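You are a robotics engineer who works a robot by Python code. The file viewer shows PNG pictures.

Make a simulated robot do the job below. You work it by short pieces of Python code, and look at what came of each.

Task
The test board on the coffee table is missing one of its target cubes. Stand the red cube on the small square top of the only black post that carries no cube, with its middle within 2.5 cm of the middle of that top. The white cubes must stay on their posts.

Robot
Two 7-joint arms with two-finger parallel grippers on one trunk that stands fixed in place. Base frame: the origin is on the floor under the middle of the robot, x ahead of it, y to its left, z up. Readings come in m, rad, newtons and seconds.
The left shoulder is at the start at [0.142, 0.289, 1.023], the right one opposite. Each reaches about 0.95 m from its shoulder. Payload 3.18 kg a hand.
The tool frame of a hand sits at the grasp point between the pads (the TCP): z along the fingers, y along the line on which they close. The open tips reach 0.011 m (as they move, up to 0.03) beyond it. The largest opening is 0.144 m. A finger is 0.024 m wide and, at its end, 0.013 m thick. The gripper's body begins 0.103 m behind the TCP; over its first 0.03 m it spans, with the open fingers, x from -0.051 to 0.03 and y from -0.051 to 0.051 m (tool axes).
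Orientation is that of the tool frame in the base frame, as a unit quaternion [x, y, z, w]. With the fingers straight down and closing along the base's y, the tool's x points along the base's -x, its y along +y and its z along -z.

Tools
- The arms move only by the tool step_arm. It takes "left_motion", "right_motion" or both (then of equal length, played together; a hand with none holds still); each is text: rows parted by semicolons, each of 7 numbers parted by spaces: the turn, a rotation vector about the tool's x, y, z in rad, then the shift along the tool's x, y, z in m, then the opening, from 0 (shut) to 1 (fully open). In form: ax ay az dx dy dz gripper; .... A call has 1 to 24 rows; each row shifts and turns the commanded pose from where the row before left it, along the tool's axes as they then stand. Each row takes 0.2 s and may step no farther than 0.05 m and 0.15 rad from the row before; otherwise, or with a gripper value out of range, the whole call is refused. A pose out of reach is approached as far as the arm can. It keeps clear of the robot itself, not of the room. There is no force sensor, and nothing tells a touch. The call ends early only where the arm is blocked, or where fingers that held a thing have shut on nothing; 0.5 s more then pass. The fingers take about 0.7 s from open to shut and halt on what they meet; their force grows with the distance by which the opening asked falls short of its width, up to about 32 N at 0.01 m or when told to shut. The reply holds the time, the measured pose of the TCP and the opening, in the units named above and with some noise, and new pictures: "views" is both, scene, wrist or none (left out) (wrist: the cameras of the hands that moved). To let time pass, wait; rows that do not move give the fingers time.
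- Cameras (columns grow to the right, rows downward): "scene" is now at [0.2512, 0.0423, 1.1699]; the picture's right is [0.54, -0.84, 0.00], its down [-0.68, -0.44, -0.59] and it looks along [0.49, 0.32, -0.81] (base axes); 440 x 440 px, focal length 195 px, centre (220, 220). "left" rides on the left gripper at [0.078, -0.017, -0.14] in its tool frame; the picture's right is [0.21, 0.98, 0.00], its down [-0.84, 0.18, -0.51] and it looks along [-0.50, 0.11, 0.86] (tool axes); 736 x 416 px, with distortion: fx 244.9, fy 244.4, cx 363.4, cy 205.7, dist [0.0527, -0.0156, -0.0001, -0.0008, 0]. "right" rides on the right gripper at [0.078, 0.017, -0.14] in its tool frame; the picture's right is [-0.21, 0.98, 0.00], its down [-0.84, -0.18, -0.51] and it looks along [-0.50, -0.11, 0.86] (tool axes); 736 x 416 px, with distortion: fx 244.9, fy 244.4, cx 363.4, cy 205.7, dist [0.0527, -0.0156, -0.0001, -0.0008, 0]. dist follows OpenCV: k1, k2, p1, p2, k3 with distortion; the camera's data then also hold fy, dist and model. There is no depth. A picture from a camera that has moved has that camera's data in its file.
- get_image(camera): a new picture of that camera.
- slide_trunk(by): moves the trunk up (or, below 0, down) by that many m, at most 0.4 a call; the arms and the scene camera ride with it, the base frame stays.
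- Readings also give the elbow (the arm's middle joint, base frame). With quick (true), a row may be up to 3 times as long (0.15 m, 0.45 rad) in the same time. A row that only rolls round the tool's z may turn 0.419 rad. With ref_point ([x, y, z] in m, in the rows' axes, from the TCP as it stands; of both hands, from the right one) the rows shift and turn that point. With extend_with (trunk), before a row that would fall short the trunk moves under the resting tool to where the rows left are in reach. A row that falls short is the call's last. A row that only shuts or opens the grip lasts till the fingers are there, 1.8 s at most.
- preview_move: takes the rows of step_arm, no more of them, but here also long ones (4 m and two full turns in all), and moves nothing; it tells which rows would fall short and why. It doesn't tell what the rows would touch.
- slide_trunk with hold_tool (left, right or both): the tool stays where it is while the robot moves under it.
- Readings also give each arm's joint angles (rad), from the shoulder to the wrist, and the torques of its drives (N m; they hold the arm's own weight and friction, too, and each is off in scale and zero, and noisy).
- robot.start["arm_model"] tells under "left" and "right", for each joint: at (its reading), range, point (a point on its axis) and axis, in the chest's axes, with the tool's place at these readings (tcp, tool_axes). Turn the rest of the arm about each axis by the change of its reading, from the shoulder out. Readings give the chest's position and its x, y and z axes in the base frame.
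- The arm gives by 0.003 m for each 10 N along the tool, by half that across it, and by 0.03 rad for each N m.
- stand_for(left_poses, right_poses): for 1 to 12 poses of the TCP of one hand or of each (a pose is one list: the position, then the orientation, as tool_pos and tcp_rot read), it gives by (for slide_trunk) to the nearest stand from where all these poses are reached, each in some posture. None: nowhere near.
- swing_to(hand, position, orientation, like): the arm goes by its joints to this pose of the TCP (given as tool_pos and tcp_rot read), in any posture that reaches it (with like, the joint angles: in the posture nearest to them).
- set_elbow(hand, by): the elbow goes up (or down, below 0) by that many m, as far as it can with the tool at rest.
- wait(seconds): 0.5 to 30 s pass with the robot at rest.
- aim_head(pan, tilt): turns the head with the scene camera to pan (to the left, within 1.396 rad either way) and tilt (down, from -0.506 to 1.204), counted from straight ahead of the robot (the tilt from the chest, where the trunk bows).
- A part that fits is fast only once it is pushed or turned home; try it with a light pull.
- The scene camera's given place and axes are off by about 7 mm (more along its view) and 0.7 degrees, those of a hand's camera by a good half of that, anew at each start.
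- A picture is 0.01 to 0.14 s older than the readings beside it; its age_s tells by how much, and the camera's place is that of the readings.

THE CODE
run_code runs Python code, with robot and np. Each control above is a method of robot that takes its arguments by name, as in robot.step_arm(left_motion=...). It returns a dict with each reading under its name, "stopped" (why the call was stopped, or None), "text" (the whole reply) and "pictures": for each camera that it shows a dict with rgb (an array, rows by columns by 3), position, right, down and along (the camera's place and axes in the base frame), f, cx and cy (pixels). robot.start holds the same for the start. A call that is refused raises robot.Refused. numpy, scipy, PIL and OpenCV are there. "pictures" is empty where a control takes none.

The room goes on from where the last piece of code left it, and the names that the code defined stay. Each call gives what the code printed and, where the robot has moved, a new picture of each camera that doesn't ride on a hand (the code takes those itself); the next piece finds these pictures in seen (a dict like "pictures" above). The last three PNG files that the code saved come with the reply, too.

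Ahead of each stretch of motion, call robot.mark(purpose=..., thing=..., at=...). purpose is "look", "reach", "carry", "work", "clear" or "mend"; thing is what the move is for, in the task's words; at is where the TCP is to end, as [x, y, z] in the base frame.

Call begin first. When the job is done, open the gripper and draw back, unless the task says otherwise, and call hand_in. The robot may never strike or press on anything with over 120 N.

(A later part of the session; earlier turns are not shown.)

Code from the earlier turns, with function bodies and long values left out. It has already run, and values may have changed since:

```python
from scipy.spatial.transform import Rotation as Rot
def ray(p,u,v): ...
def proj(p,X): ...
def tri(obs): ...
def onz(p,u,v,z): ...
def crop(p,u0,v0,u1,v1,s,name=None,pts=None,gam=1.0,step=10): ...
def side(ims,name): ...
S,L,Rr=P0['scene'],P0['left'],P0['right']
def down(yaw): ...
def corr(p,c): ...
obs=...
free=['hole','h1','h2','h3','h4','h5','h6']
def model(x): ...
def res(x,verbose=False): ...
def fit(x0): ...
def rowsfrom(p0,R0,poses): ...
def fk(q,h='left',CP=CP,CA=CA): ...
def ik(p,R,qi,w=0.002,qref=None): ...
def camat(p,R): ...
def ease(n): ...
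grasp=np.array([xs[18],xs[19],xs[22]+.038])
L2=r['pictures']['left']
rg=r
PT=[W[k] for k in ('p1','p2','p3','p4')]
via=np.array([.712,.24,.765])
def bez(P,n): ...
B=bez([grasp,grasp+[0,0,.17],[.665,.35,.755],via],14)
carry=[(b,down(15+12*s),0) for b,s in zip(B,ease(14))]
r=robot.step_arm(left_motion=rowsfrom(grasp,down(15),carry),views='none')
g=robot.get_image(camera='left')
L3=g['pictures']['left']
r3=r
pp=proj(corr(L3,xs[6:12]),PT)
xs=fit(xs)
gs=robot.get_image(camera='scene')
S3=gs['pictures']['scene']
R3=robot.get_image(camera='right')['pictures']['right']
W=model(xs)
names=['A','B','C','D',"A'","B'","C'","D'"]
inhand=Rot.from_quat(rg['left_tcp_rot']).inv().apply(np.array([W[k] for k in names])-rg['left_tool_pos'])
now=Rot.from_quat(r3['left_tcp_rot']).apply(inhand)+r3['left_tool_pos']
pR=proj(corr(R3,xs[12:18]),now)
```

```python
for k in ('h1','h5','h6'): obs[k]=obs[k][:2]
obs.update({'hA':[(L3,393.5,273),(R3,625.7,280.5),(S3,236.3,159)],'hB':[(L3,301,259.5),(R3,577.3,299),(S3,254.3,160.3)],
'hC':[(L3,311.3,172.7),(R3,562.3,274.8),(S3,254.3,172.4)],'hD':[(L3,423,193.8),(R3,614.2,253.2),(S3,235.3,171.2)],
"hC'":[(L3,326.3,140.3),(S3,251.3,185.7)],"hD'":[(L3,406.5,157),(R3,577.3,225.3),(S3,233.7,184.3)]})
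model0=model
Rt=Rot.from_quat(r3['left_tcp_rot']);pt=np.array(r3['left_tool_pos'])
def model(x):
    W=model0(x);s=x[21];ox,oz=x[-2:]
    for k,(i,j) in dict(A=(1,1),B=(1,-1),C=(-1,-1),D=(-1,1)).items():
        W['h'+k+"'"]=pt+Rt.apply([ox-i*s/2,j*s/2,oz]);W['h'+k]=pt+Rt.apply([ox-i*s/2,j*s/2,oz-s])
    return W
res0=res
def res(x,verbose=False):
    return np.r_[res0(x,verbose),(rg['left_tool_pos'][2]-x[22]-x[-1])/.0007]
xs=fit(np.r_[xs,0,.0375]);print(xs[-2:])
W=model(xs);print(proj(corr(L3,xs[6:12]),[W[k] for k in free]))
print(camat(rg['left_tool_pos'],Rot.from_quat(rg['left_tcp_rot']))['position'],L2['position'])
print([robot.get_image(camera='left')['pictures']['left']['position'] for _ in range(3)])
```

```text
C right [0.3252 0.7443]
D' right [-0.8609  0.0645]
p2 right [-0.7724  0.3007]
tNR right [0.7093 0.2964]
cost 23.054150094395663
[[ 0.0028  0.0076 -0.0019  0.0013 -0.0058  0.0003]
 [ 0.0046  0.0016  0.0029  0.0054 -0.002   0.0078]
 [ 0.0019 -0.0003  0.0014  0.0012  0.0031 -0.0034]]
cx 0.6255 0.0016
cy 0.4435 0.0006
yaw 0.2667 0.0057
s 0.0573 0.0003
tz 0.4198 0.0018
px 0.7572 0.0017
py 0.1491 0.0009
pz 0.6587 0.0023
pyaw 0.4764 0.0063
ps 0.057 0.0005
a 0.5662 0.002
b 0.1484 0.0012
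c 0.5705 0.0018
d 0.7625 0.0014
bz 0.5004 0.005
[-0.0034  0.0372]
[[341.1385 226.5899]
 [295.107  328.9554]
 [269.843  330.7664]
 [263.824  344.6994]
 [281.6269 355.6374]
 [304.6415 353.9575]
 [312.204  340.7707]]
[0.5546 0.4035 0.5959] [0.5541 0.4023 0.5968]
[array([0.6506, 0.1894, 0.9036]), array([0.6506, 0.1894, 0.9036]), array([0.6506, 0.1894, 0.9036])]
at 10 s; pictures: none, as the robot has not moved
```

```python
yawp=np.degrees(xs[26])
place=np.array([xs[23],xs[24],xs[25]])-down(yawp).apply([xs[-2],0,xs[-1]]);print(place)
B=bez([via,via+[.035,-.078,0.003],place+[0,0,.08],place+[0,0,.002]],10)
poses=[(b,down(yawp),0) for b in B]+[(place,down(yawp),0)]
print(B)
robot.mark(purpose='carry',thing='red cube',at=place.tolist())
r4=robot.step_arm(left_motion=rowsfrom(via,down(27),poses),views='none');print(r4['text'])
L4=robot.get_image(camera='left')['pictures']['left'];R4=robot.get_image(camera='right')['pictures']['right'];S4=robot.get_image(camera='scene')['pictures']['scene']
PT=[W[k] for k in ('p1','p2','p3','p4')]
crop(L4,290,110,440,215,8,'a.png',pts=proj(corr(L4,xs[6:12]),PT),gam=.7)
side([crop(R4,435,205,535,305,8,gam=.7),crop(S4,245,165,300,220,14,gam=.7)],'b.png')
```

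```text
[0.7542 0.1475 0.6959]
[[0.7138 0.2361 0.7652]
 [0.7185 0.2254 0.7656]
 [0.7256 0.2098 0.7663]
 [0.7342 0.1908 0.7667]
 [0.7436 0.1703 0.7642]
 [0.751  0.1543 0.7509]
 [0.7535 0.1491 0.731 ]
 [0.7541 0.1478 0.7139]
 [0.7542 0.1475 0.7022]
 [0.7542 0.1475 0.6979]]
time: 12.3
left_tool_pos: [0.755, 0.1447, 0.6986]
left_tcp_rot: [-0.237, 0.971, -0.003, 0.001]
left_width: 0.0581
left_joint angles: [1.958, 0.288, -1.662, 1.077, 2.091, -1.723, 1.799]
left_joint torques: [29.93, 1.1, 6.47, 0.63, -0.54, -0.21, 0.18]
left_elbow: [0.4979, 0.3615, 0.9955]
right_tool_pos: [0.4956, -0.0099, 0.8685]
right_tcp_rot: [0.001, 1.0, 0.001, 0.0]
right_width: 0.144
right_joint angles: [2.295, 0.246, -1.571, 1.892, -1.909, 1.883, -2.098]
right_joint torques: [22.17, 0.82, 10.44, -2.15, 0.0, 0.09, -0.14]
right_elbow: [0.4909, -0.3448, 1.1176]
left joints allow a turn about the tool's z of: [4.887, -1.571]
trunk travel left (down, up): [-0.111, 0.258]
chest position: [0.1236, -0.0004, 1.032]
chest axes: [[0.8954, 0.0, -0.4452], [0.0, 1.0, 0.0001], [0.4452, -0.0001, 0.8954]]
head pan, tilt: [0.576, 0.946]
at 12 s; pictures: scene, a.png, b.png
```

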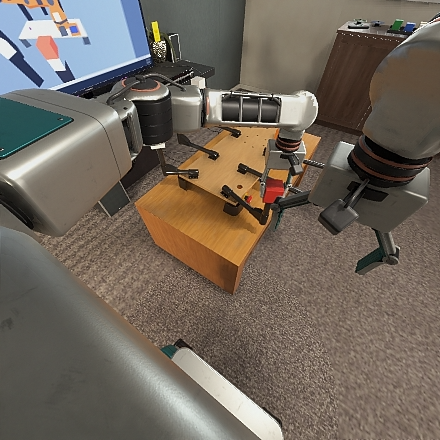

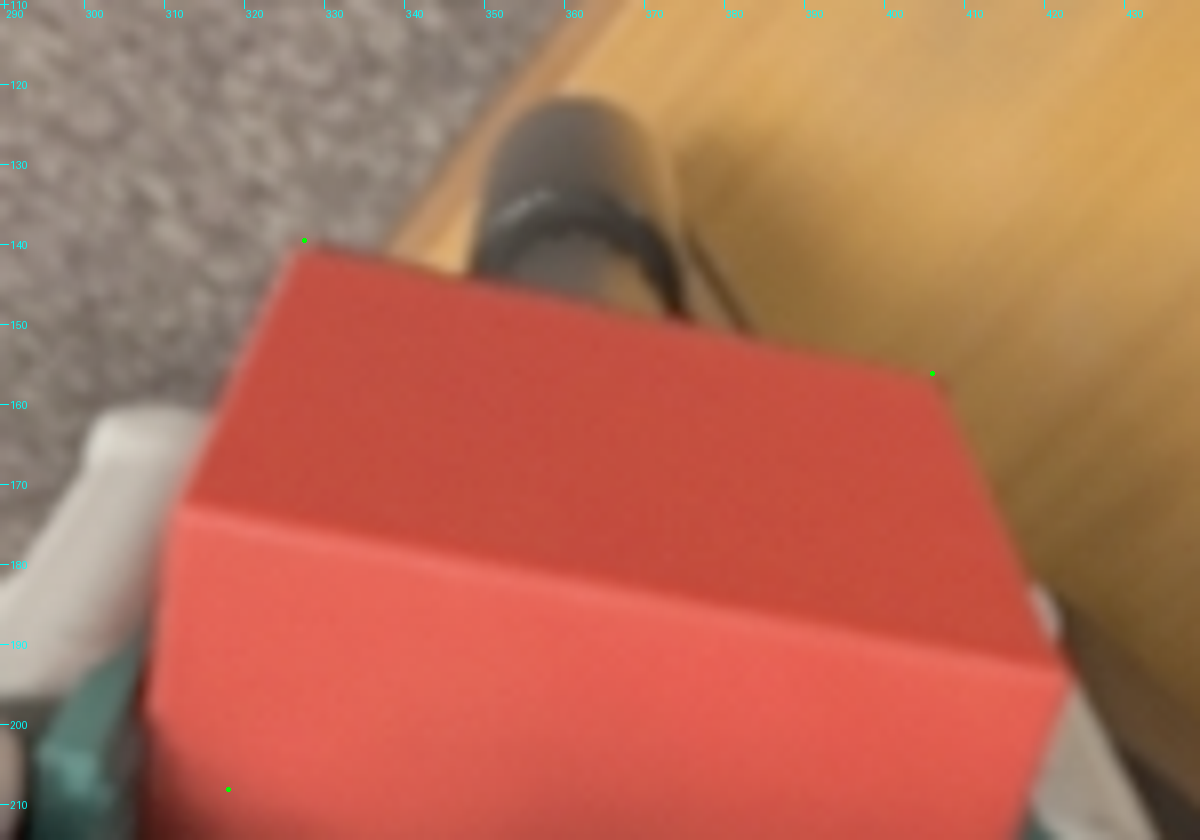

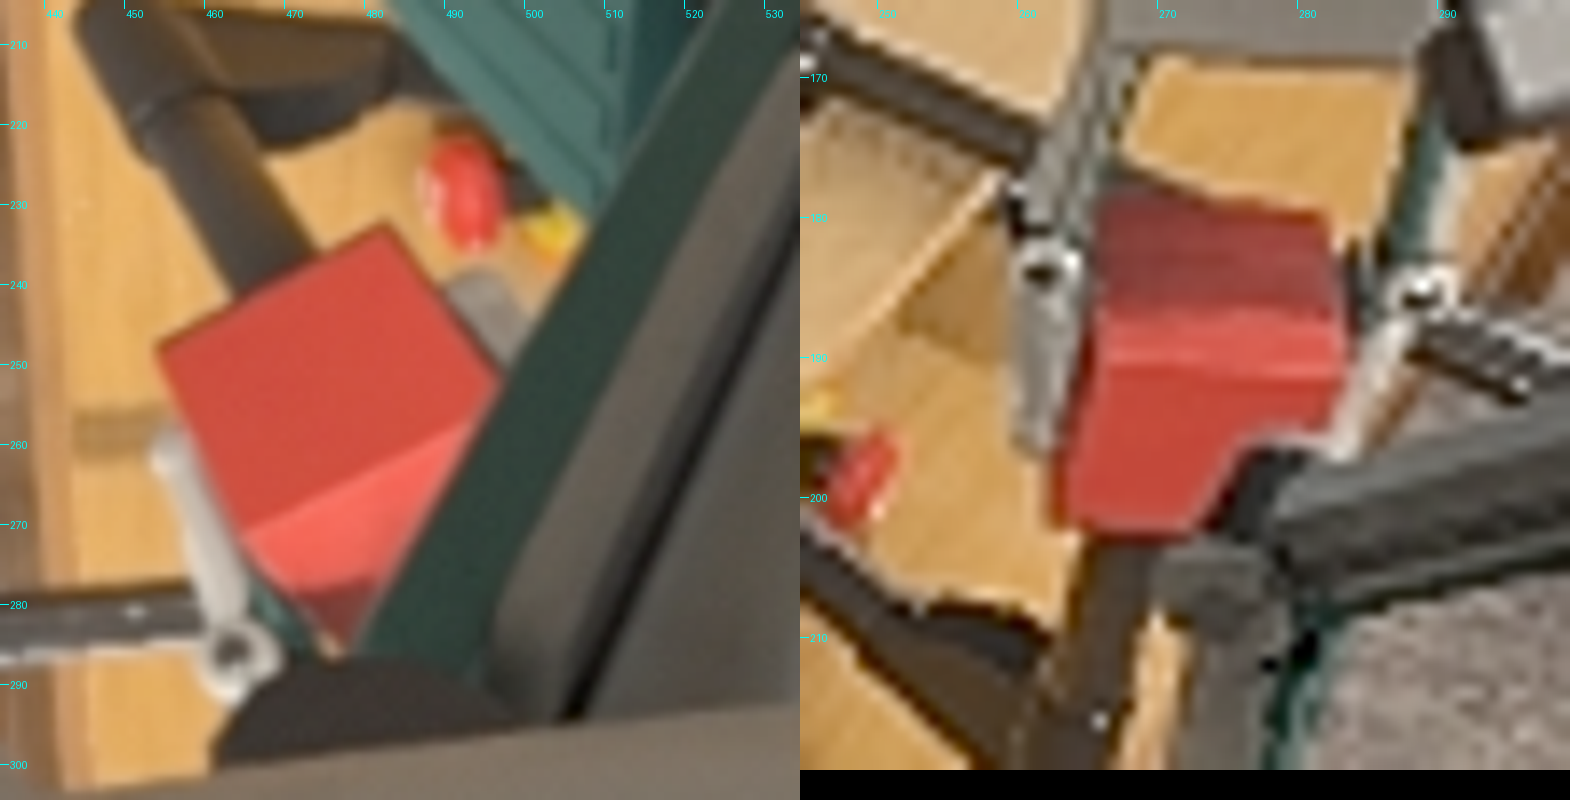

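```python
end=np.array([.68,.27,.86])
B=bez([place,place+[0,0,.12],place+[-.02,.03,.16],end],10)
poses=[(place,down(yawp),.7)]+[(b,down(yawp),min(1,.7+.06*(i+1))) for i,b in enumerate(B)]
rows=rowsfrom(place,down(yawp),poses)
pv=robot.preview_move(left_motion=rows)['text'];print(pv)
if 'every row' in pv:
    robot.mark(purpose='clear',thing='red cube',at=end.tolist())
    r5=robot.step_arm(left_motion=rows,views='none');print(r5['text'])
    L5=robot.get_image(camera='left')['pictures']['left'];R5=robot.get_image(camera='right')['pictures']['right'];S5=robot.get_image(camera='scene')['pictures']['scene']
    crop(L5,0,0,736,416,2,'a.png',pts=proj(corr(L5,xs[6:12]),np.array(PT)+[0,0,.0573]),step=50)
    side([crop(R5,435,205,535,305,8,gam=.7,pts=[(454.3,247.7),(482.7,232.5)]),crop(S5,245,165,300,220,14,gam=.7)],'b.png')
    side([crop(S,130,60,340,300,4,step=20),crop(S5,130,60,340,300,4,step=20)],'c.png')
```

```text
every row is in reach
time: 15.5
left_tool_pos: [0.6797, 0.2697, 0.8598]
left_tcp_rot: [-0.237, 0.972, -0.001, 0.001]
left_width: 0.1438
left_joint angles: [2.255, 0.7, -1.656, 1.545, 2.396, -1.997, 1.981]
left_joint torques: [29.54, -0.58, 9.27, -0.87, -0.07, -0.06, 0.16]
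left_elbow: [0.4335, 0.4984, 1.0866]
right_tool_pos: [0.4959, -0.0097, 0.8683]
right_tcp_rot: [0.001, 1.0, 0.001, 0.0]
right_width: 0.1438
right_joint angles: [2.297, 0.246, -1.569, 1.892, -1.909, 1.883, -2.098]
right_joint torques: [23.23, 0.51, 10.47, -1.83, -0.02, 0.26, -0.11]
right_elbow: [0.4909, -0.3448, 1.1176]
left joints allow a turn about the tool's z of: [5.585, -1.571]
trunk travel left (down, up): [-0.111, 0.258]
chest position: [0.1242, -0.0003, 1.0317]
chest axes: [[0.8948, 0.0001, -0.4465], [-0.0001, 1.0, 0.0], [0.4465, 0.0, 0.8948]]
head pan, tilt: [0.576, 0.946]
at 15 s; pictures: scene, a.png, b.png, c.png
```

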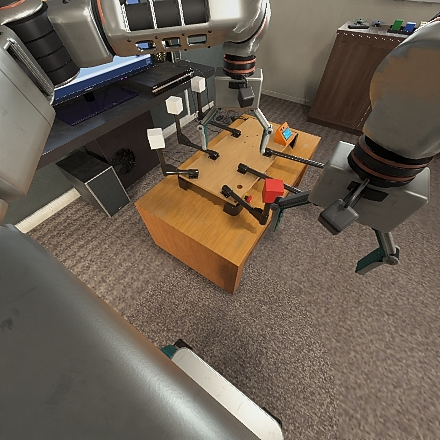

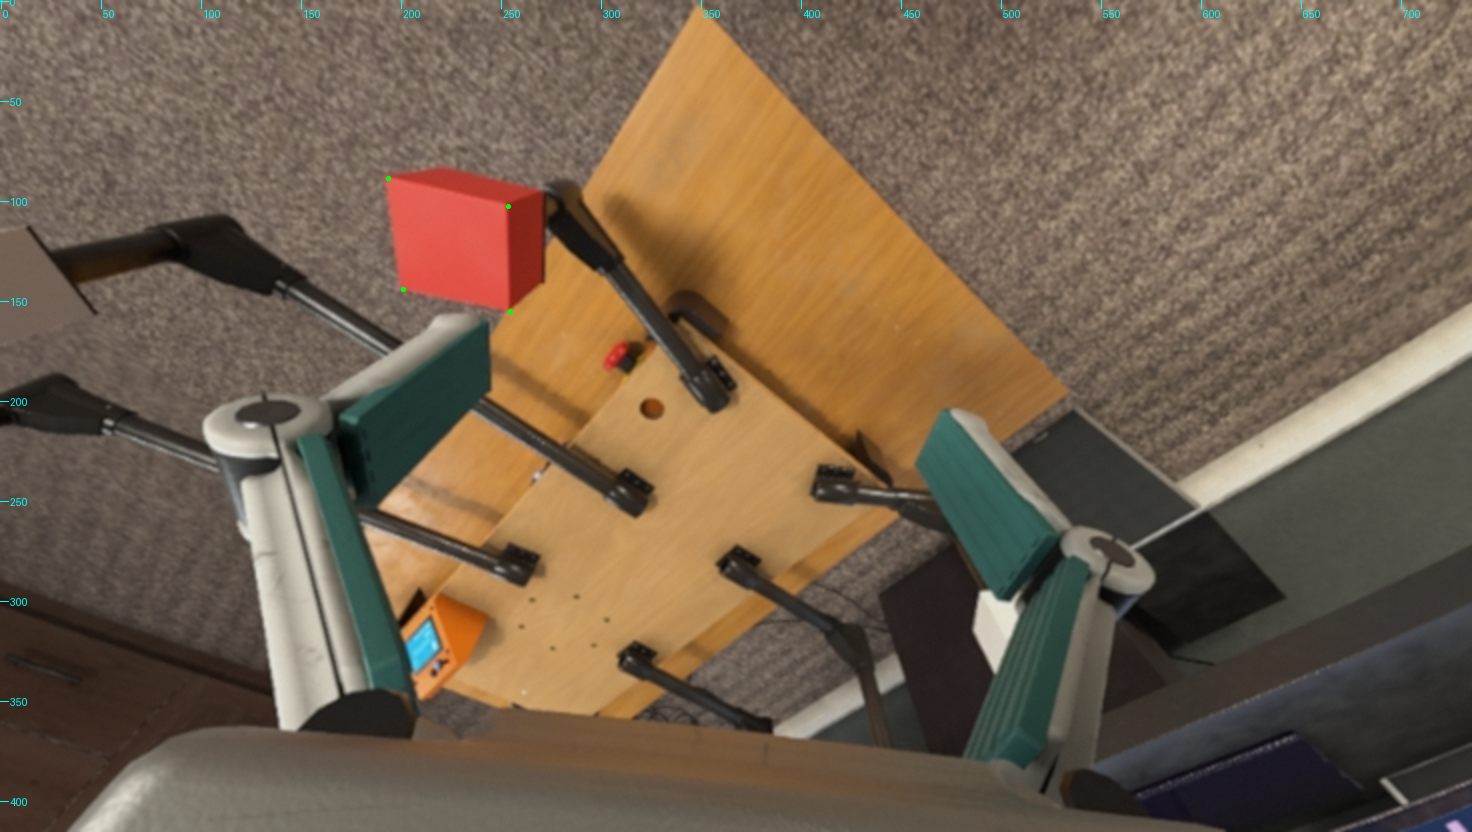

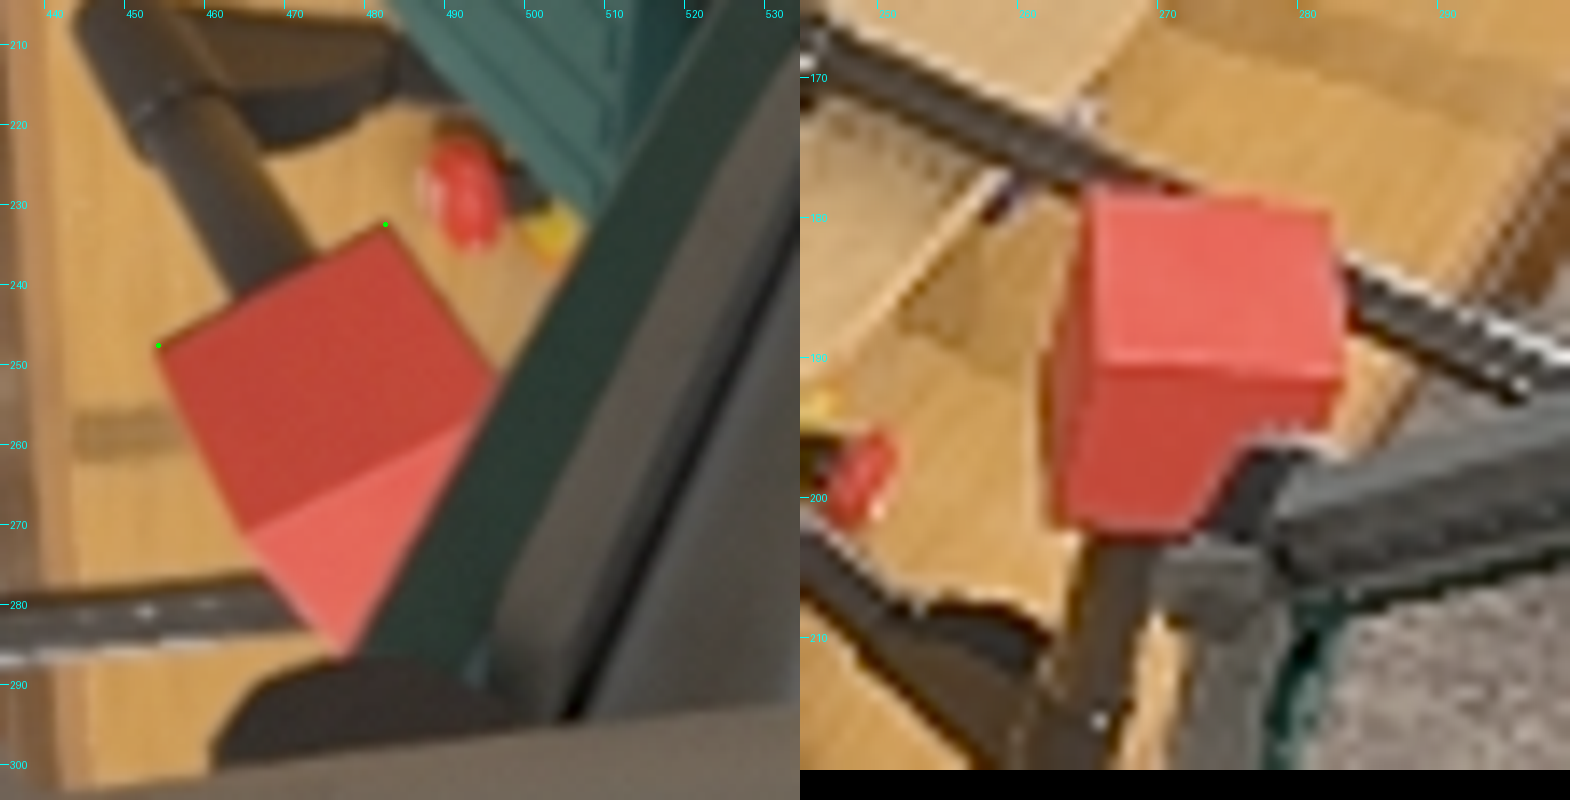

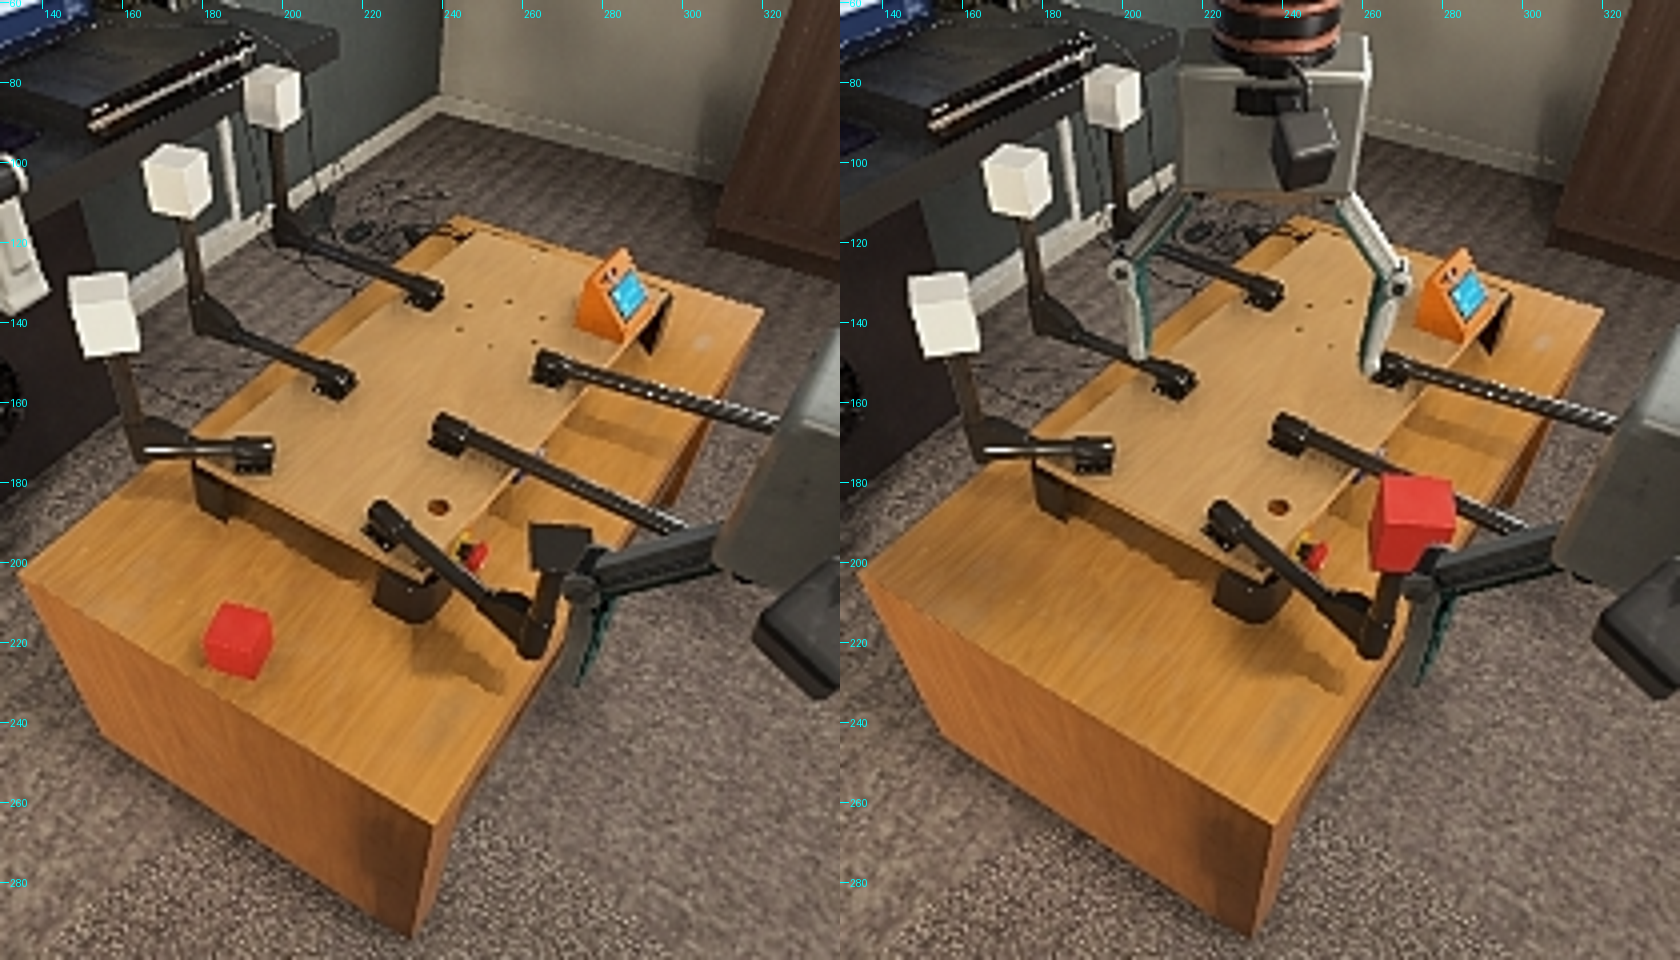

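Request:
hand_in()

```text
Handed in.
```

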